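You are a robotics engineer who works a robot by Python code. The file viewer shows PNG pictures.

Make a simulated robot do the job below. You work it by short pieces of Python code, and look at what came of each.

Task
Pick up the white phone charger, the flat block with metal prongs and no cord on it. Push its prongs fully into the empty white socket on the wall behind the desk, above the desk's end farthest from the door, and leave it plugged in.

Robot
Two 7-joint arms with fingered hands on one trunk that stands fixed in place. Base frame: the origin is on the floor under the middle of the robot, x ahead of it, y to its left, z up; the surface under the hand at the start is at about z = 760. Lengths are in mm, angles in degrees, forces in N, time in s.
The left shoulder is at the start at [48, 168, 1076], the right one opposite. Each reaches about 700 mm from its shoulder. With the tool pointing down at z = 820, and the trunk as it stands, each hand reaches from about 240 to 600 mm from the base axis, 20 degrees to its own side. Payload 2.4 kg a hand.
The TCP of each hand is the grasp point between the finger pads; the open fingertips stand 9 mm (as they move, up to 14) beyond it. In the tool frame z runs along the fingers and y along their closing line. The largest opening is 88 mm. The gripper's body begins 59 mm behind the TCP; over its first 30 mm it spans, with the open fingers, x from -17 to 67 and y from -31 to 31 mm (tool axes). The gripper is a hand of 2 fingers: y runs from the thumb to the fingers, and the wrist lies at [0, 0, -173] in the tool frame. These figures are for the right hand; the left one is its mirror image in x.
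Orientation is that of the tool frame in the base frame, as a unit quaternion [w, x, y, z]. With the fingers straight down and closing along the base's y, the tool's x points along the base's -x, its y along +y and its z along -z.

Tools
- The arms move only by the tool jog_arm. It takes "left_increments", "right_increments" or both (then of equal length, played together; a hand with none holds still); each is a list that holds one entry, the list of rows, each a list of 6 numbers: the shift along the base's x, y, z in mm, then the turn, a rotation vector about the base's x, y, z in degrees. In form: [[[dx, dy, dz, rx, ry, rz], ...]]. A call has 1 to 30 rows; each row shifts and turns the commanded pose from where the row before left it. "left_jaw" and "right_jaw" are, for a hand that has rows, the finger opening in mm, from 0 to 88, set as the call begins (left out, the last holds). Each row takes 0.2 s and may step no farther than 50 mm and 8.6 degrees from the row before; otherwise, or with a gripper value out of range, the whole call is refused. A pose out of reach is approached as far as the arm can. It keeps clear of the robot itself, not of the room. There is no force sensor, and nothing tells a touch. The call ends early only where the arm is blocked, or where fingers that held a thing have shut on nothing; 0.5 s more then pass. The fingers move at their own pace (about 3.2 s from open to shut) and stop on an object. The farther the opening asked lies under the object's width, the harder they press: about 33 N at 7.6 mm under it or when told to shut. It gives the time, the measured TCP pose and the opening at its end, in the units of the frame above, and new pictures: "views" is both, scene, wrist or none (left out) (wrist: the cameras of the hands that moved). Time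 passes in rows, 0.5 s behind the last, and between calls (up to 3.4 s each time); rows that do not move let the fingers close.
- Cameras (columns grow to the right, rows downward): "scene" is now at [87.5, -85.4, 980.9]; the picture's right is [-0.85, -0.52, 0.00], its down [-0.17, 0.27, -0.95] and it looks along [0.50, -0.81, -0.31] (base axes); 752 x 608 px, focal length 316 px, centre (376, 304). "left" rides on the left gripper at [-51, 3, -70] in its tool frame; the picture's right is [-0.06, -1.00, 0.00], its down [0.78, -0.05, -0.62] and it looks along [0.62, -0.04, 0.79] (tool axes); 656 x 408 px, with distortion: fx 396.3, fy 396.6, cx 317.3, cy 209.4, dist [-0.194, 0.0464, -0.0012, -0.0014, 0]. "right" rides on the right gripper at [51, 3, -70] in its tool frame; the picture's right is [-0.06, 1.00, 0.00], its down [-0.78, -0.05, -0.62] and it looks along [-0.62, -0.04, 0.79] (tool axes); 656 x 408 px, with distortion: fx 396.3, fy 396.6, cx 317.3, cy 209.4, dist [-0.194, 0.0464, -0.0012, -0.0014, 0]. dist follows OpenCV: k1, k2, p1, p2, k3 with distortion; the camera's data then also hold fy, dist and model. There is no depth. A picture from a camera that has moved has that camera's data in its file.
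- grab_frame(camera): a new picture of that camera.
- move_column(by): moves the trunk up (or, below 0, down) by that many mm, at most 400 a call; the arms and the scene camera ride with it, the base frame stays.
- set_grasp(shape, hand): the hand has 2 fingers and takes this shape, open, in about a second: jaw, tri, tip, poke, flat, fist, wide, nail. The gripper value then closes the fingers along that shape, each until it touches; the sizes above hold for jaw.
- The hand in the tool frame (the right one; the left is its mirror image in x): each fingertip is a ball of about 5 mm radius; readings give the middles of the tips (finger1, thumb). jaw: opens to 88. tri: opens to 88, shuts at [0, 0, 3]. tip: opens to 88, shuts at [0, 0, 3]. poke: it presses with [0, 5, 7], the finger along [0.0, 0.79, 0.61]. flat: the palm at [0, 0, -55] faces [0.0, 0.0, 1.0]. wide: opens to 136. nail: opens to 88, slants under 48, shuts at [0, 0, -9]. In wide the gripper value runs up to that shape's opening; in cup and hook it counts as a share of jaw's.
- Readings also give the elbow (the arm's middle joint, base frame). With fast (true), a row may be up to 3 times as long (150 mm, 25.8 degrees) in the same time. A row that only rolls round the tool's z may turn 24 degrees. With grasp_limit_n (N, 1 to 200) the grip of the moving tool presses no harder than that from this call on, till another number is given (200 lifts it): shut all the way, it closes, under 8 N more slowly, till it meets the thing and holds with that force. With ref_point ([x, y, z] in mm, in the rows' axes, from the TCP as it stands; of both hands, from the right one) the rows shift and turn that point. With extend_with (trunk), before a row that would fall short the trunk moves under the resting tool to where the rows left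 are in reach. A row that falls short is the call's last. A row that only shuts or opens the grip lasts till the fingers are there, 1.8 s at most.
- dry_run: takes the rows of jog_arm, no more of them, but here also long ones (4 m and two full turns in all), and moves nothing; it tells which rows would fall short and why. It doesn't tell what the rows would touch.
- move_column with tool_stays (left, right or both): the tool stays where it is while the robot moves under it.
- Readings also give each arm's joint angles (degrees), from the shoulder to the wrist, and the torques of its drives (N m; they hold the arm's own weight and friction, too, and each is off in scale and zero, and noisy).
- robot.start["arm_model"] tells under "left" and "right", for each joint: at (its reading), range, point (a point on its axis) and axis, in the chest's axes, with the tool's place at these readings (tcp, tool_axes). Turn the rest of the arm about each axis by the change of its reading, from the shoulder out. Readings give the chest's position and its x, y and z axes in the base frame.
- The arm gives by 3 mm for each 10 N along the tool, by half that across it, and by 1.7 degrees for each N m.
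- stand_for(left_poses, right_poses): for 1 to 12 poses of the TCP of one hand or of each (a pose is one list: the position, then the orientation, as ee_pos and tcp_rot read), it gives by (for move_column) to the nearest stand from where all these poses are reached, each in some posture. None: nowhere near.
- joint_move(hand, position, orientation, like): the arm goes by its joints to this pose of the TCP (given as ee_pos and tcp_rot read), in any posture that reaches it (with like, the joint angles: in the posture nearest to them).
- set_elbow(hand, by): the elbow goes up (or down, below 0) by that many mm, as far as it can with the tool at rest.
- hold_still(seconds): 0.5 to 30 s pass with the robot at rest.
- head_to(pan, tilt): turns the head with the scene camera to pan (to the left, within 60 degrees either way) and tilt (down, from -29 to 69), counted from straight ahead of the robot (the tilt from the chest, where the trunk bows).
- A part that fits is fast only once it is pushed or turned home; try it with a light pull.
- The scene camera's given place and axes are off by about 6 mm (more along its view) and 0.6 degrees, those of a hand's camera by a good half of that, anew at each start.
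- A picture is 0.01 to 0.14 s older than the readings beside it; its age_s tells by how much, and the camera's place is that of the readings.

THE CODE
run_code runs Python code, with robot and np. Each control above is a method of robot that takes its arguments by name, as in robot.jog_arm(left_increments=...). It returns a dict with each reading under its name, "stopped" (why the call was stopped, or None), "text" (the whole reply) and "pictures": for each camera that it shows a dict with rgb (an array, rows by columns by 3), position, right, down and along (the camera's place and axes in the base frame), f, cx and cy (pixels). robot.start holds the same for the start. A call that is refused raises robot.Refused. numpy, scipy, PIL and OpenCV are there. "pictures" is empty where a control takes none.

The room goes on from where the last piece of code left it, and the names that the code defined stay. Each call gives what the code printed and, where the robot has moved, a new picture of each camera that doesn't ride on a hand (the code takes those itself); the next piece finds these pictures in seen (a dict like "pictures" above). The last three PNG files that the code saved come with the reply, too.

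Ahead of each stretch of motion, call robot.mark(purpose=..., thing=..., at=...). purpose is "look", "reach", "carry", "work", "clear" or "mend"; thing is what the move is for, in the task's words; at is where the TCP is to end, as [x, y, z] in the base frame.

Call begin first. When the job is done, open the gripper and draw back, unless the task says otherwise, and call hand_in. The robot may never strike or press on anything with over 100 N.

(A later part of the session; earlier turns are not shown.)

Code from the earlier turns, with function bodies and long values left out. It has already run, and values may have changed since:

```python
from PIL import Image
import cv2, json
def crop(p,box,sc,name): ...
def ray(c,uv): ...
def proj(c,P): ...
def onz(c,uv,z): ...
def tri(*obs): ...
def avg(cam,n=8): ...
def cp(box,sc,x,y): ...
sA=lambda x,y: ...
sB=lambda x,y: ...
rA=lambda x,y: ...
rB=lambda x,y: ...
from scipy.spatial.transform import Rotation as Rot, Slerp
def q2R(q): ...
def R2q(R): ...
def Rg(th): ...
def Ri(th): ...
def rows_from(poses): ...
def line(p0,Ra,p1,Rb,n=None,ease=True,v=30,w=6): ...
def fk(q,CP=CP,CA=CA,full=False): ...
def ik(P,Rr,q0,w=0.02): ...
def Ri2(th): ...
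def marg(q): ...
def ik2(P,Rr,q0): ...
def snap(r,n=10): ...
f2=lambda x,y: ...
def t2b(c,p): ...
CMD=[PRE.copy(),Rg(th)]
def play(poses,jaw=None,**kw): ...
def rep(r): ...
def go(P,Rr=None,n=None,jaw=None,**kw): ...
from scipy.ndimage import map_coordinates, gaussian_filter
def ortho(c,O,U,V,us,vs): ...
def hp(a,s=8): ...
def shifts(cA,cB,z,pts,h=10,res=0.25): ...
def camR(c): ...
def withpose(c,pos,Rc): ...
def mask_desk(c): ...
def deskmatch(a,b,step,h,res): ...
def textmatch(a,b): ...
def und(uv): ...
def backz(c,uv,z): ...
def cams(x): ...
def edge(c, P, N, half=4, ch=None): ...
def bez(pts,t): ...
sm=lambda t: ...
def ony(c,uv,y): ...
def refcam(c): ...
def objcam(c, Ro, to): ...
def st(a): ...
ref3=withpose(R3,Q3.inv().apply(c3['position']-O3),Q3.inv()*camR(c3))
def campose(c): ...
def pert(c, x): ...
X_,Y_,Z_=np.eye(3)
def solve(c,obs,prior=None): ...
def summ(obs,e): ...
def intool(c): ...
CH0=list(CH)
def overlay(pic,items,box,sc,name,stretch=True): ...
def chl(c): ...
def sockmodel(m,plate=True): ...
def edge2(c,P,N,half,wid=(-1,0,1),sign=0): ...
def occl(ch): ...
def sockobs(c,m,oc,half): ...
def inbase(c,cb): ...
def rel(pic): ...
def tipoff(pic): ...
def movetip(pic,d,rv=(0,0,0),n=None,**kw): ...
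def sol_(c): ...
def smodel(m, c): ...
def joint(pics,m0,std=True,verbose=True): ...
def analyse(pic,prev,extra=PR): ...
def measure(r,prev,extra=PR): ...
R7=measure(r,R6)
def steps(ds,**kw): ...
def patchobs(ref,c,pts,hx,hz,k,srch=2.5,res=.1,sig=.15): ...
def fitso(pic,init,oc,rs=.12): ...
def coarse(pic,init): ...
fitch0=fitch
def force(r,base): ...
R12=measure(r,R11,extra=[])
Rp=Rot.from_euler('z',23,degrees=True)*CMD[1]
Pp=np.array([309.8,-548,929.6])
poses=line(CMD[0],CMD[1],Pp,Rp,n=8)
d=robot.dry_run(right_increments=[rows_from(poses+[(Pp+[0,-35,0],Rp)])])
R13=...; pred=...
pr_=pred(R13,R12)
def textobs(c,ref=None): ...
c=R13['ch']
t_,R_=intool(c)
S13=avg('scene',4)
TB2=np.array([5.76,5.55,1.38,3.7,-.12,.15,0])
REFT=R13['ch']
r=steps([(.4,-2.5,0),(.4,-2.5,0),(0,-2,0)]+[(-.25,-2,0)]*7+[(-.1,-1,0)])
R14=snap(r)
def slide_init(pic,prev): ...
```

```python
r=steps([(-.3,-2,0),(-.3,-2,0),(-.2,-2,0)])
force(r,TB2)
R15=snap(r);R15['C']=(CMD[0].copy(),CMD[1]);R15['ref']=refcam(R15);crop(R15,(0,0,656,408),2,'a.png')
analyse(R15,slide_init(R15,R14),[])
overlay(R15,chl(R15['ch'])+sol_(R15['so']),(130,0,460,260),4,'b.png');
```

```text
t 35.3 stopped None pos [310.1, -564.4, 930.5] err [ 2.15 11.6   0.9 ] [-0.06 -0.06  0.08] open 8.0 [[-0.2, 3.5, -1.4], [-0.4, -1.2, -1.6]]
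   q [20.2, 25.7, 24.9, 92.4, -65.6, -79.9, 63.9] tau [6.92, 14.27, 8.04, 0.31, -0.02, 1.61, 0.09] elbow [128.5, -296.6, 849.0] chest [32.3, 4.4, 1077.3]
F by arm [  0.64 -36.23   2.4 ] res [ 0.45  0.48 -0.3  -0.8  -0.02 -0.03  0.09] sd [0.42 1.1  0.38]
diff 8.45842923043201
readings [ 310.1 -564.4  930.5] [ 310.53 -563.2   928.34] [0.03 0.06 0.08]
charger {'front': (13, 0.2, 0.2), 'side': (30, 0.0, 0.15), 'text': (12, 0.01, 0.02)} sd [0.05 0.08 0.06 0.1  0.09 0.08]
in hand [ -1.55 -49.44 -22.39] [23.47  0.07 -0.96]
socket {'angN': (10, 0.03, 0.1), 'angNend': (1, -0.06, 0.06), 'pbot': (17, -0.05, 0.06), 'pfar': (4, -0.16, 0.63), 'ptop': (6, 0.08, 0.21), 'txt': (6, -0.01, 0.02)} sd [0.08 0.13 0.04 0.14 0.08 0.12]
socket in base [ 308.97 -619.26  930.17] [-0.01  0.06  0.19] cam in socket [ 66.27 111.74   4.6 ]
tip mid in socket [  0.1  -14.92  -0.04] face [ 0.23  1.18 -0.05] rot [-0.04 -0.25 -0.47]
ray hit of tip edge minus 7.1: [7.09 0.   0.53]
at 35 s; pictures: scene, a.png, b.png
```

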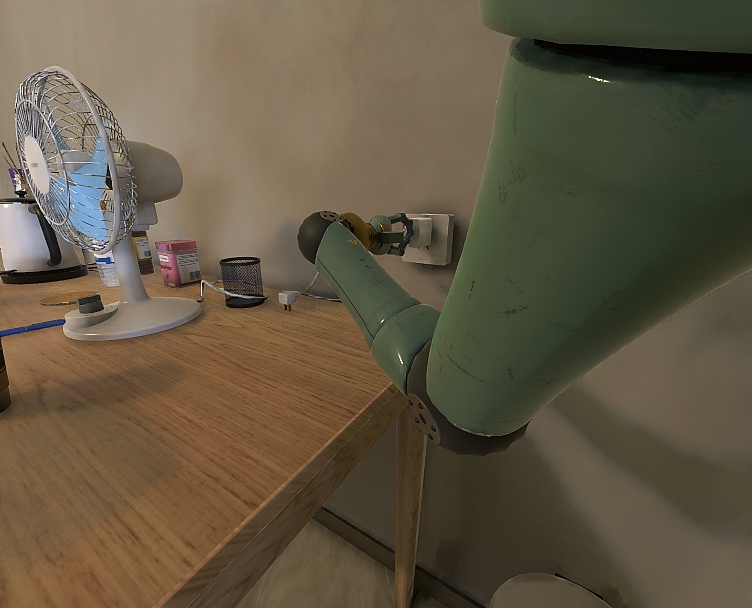

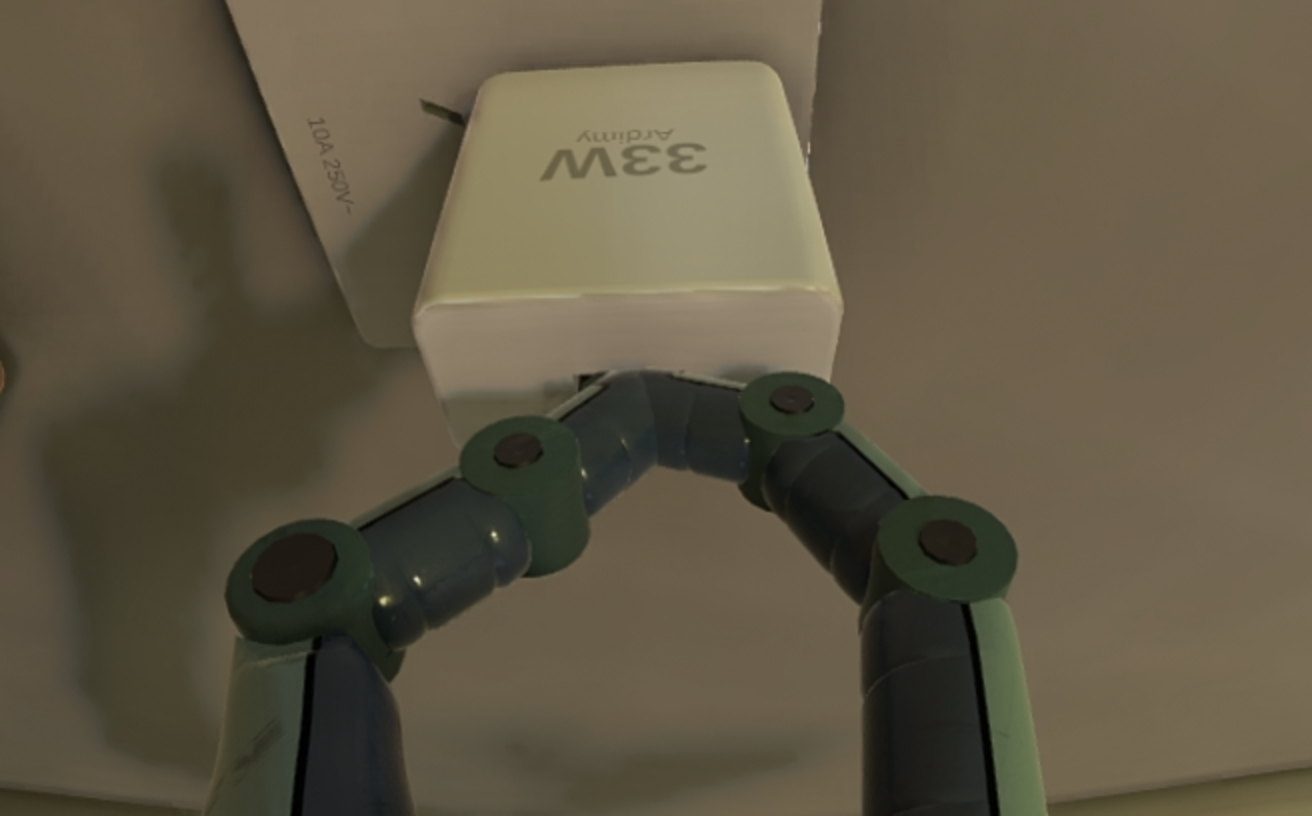

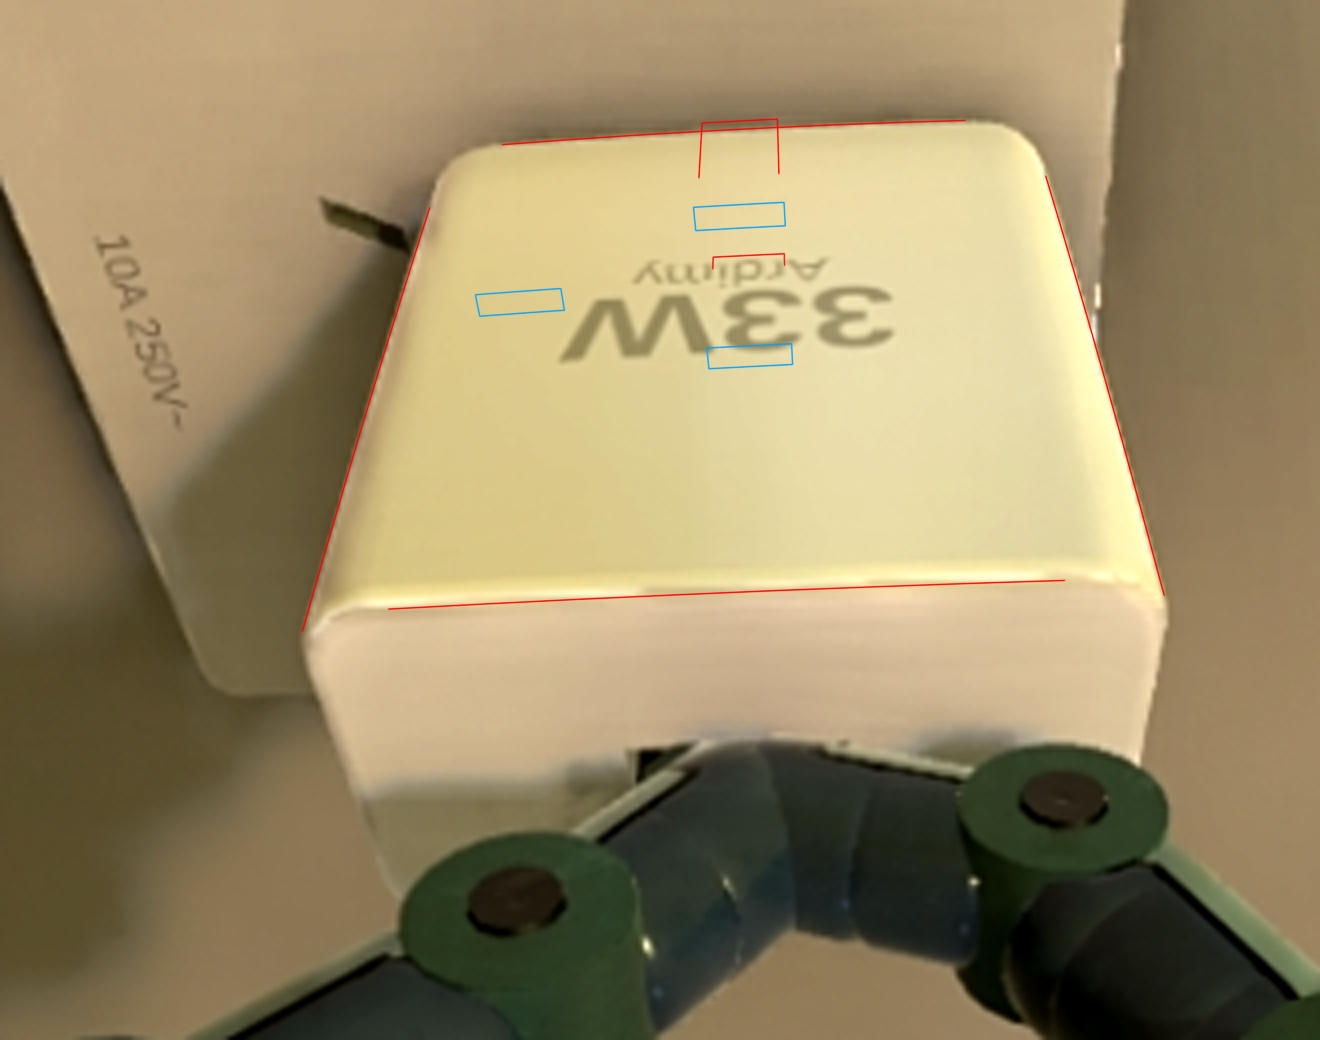

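```python
robot.mark(purpose='clear',thing='white phone charger',at=[335,-480,935])
r=steps([(.5,4,0),(.7,6,0),(.7,8,0),(.3,10,0)])
R16=snap(r);R16['C']=(CMD[0].copy(),CMD[1]);R16['ref']=refcam(R16)
analyse(R16,slide_init(R16,R15),[])
a=Image.fromarray(np.hstack([R13['rgb'][0:200,130:430],R16['rgb'][0:200,130:430]]));a.resize((1800,600),Image.BICUBIC).save('b.png')
if R16['rel'][1][1]<1.6:
    poses=line(CMD[0],CMD[1],[335,-480,935],CMD[1],n=6)
    d=robot.dry_run(right_increments=[rows_from(poses)]);print(d['text'])
    if 'every row' in d['text']:
        r=play(poses,jaw=88)
        R17=snap(r);crop(R17,(0,0,656,408),2,'a.png')
        S17=avg('scene',4);crop(S17,(370,195,470,280),10,'c.png')
```

```text
t 36.5 stopped None pos [310.5, -547.0, 930.7] err [0.35 1.   1.1 ] [-0.06 -0.06  0.25] open 5.1 [[-0.7, 3.8, 0.2], [0.5, 0.6, -2.2]]
   q [19.5, 23.4, 23.5, 96.4, -67.6, -82.2, 62.4] tau [5.77, 5.41, 1.27, 3.41, -0.17, 0.07, 0.03] elbow [129.4, -284.9, 843.2] chest [31.0, -1.6, 1077.0]
diff 2.213107016180456
readings [ 310.5 -547.   930.7] [ 310.55 -547.12  928.86] [ 0.07  0.03 -0.06]
charger {'front': (13, 0.2, 0.2), 'side': (30, -0.0, 0.15), 'text': (12, 0.02, 0.02)} sd [0.05 0.1  0.06 0.11 0.1  0.1 ]
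in hand [ -1.81 -63.83 -29.31] [23.56  0.08 -0.95]
socket {'angN': (10, 0.03, 0.06), 'angNend': (1, -0.22, 0.22), 'pbot': (16, 0.0, 0.08), 'pfar': (10, 0.67, 0.77), 'ptop': (5, -0.16, 0.16), 'txt': (6, 0.01, 0.04)} sd [0.09 0.16 0.05 0.17 0.09 0.11]
socket in base [ 308.66 -618.73  930.53] [0.19 0.12 0.33] cam in socket [ 67.05 127.9    4.27]
tip mid in socket [  0.01 -14.67  -0.01] face [ 0.18  1.43 -0.07] rot [-0.2  -0.3  -0.61]
ray hit of tip edge minus 7.1: [6.2  0.   0.46]
every row is in reach
right fingertips at the last pose, as now bent (base frame): [[335.0, -481.0, 939.0], [336.0, -478.0, 936.0]]
t 38.1 stopped None pos [334.0, -479.5, 935.0] err [-1.   0.5  0. ] [-0.06 -0.06  0.08] open 88.0 [[-0.1, 50.2, 3.6], [0.0, -50.3, 2.9]]
   q [22.8, 16.5, 15.3, 100.7, -75.9, -89.3, 59.6] tau [7.03, 3.47, 0.74, 3.2, -0.19, 0.06, 0.04] elbow [146.4, -248.1, 835.8] chest [31.2, -1.1, 1076.9]
diff 1.9836152957117807
diff 0.8339763554497946
at 38 s; pictures: scene, b.png, a.png, c.png
```

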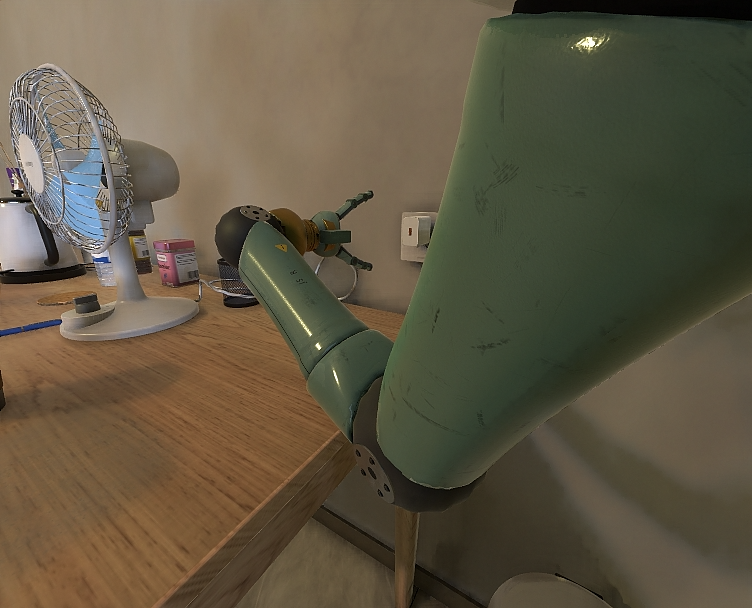

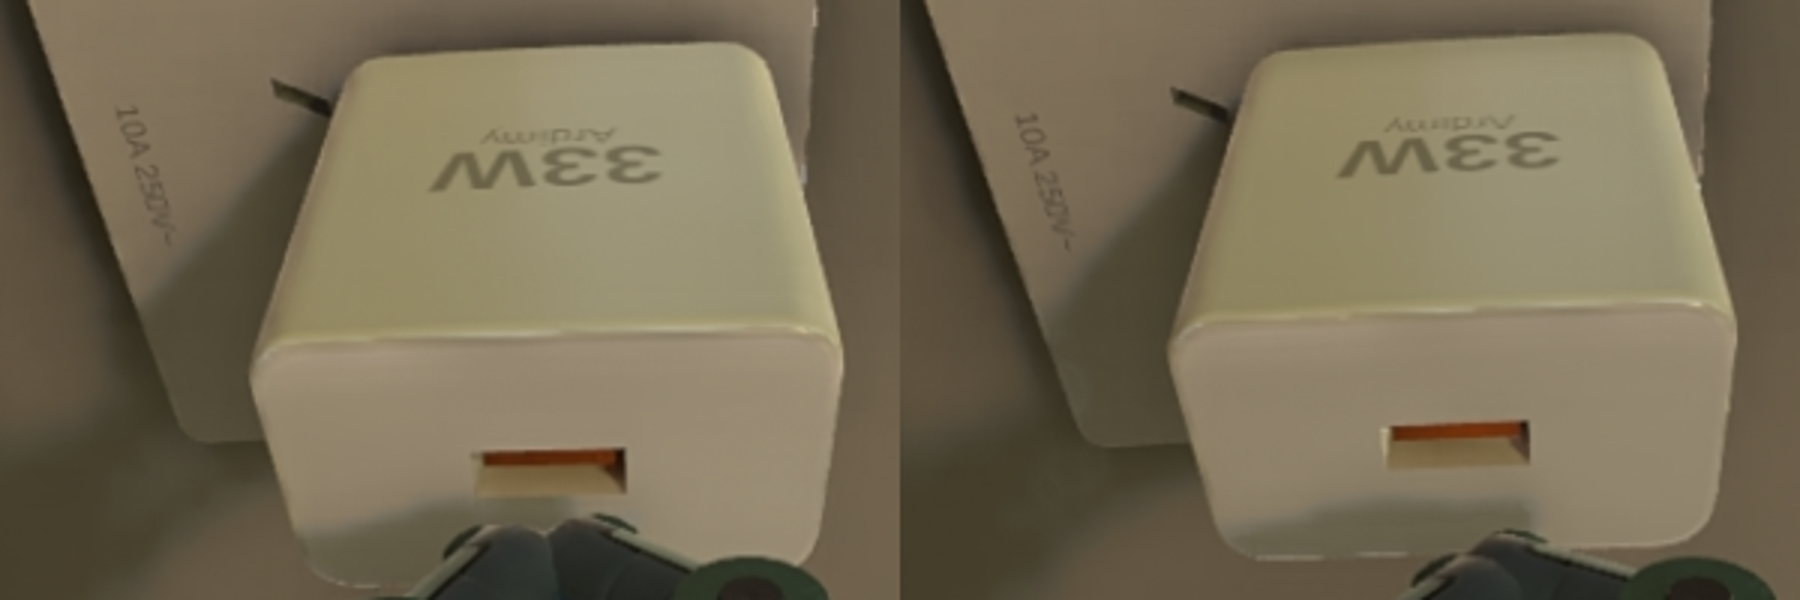

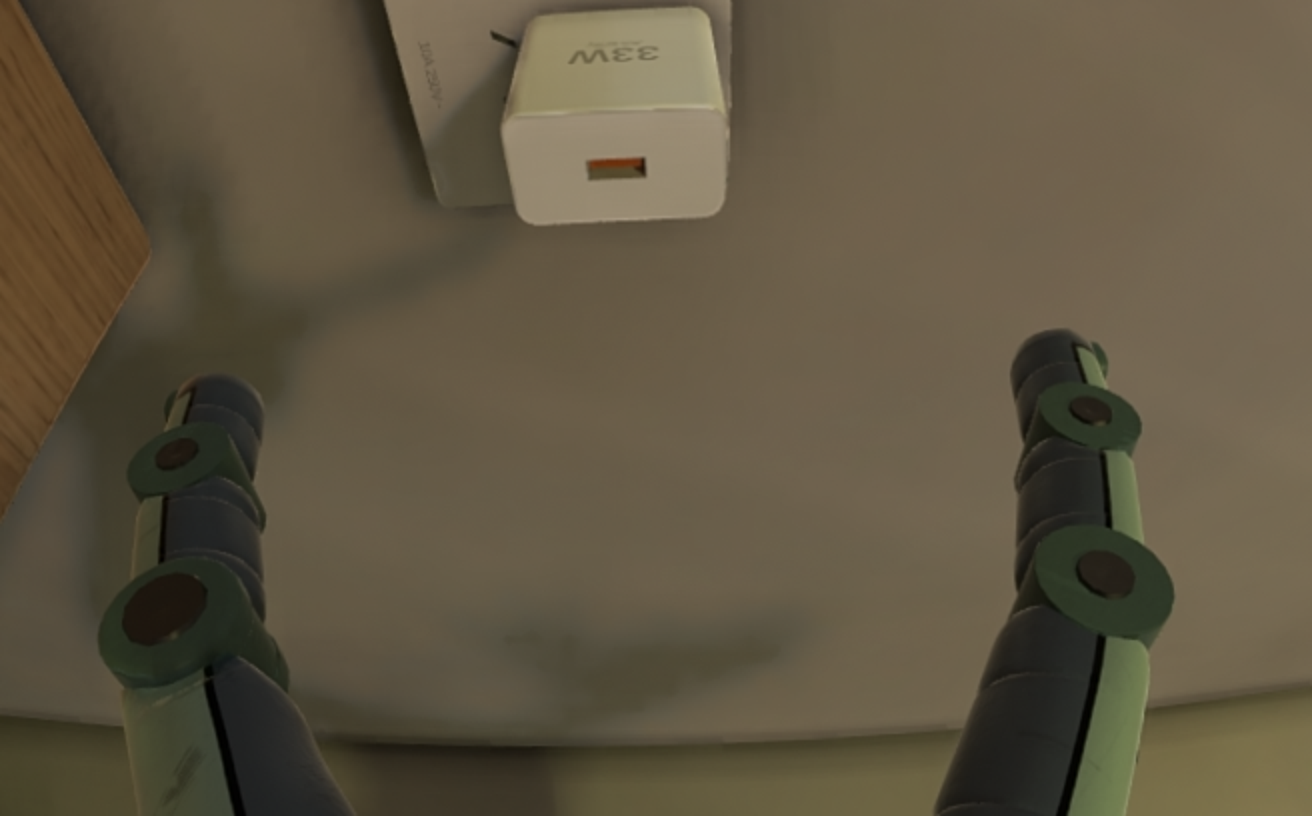

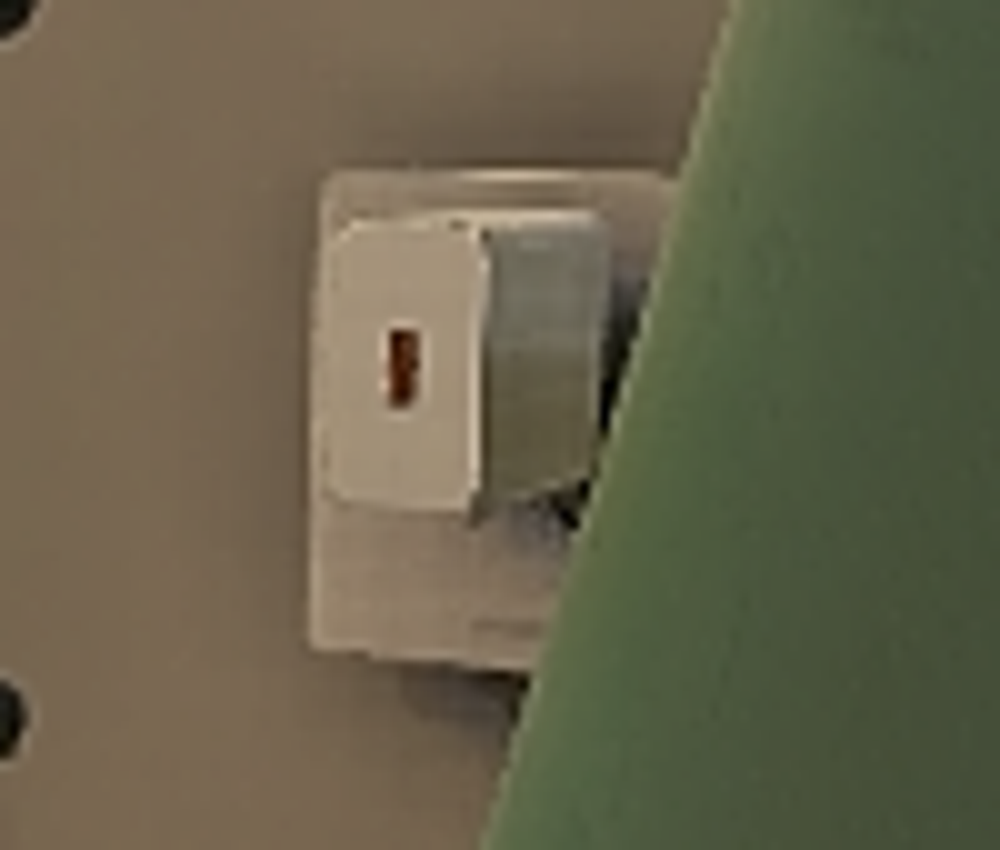

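Request:
hand_in()

```text
Handed in.
```

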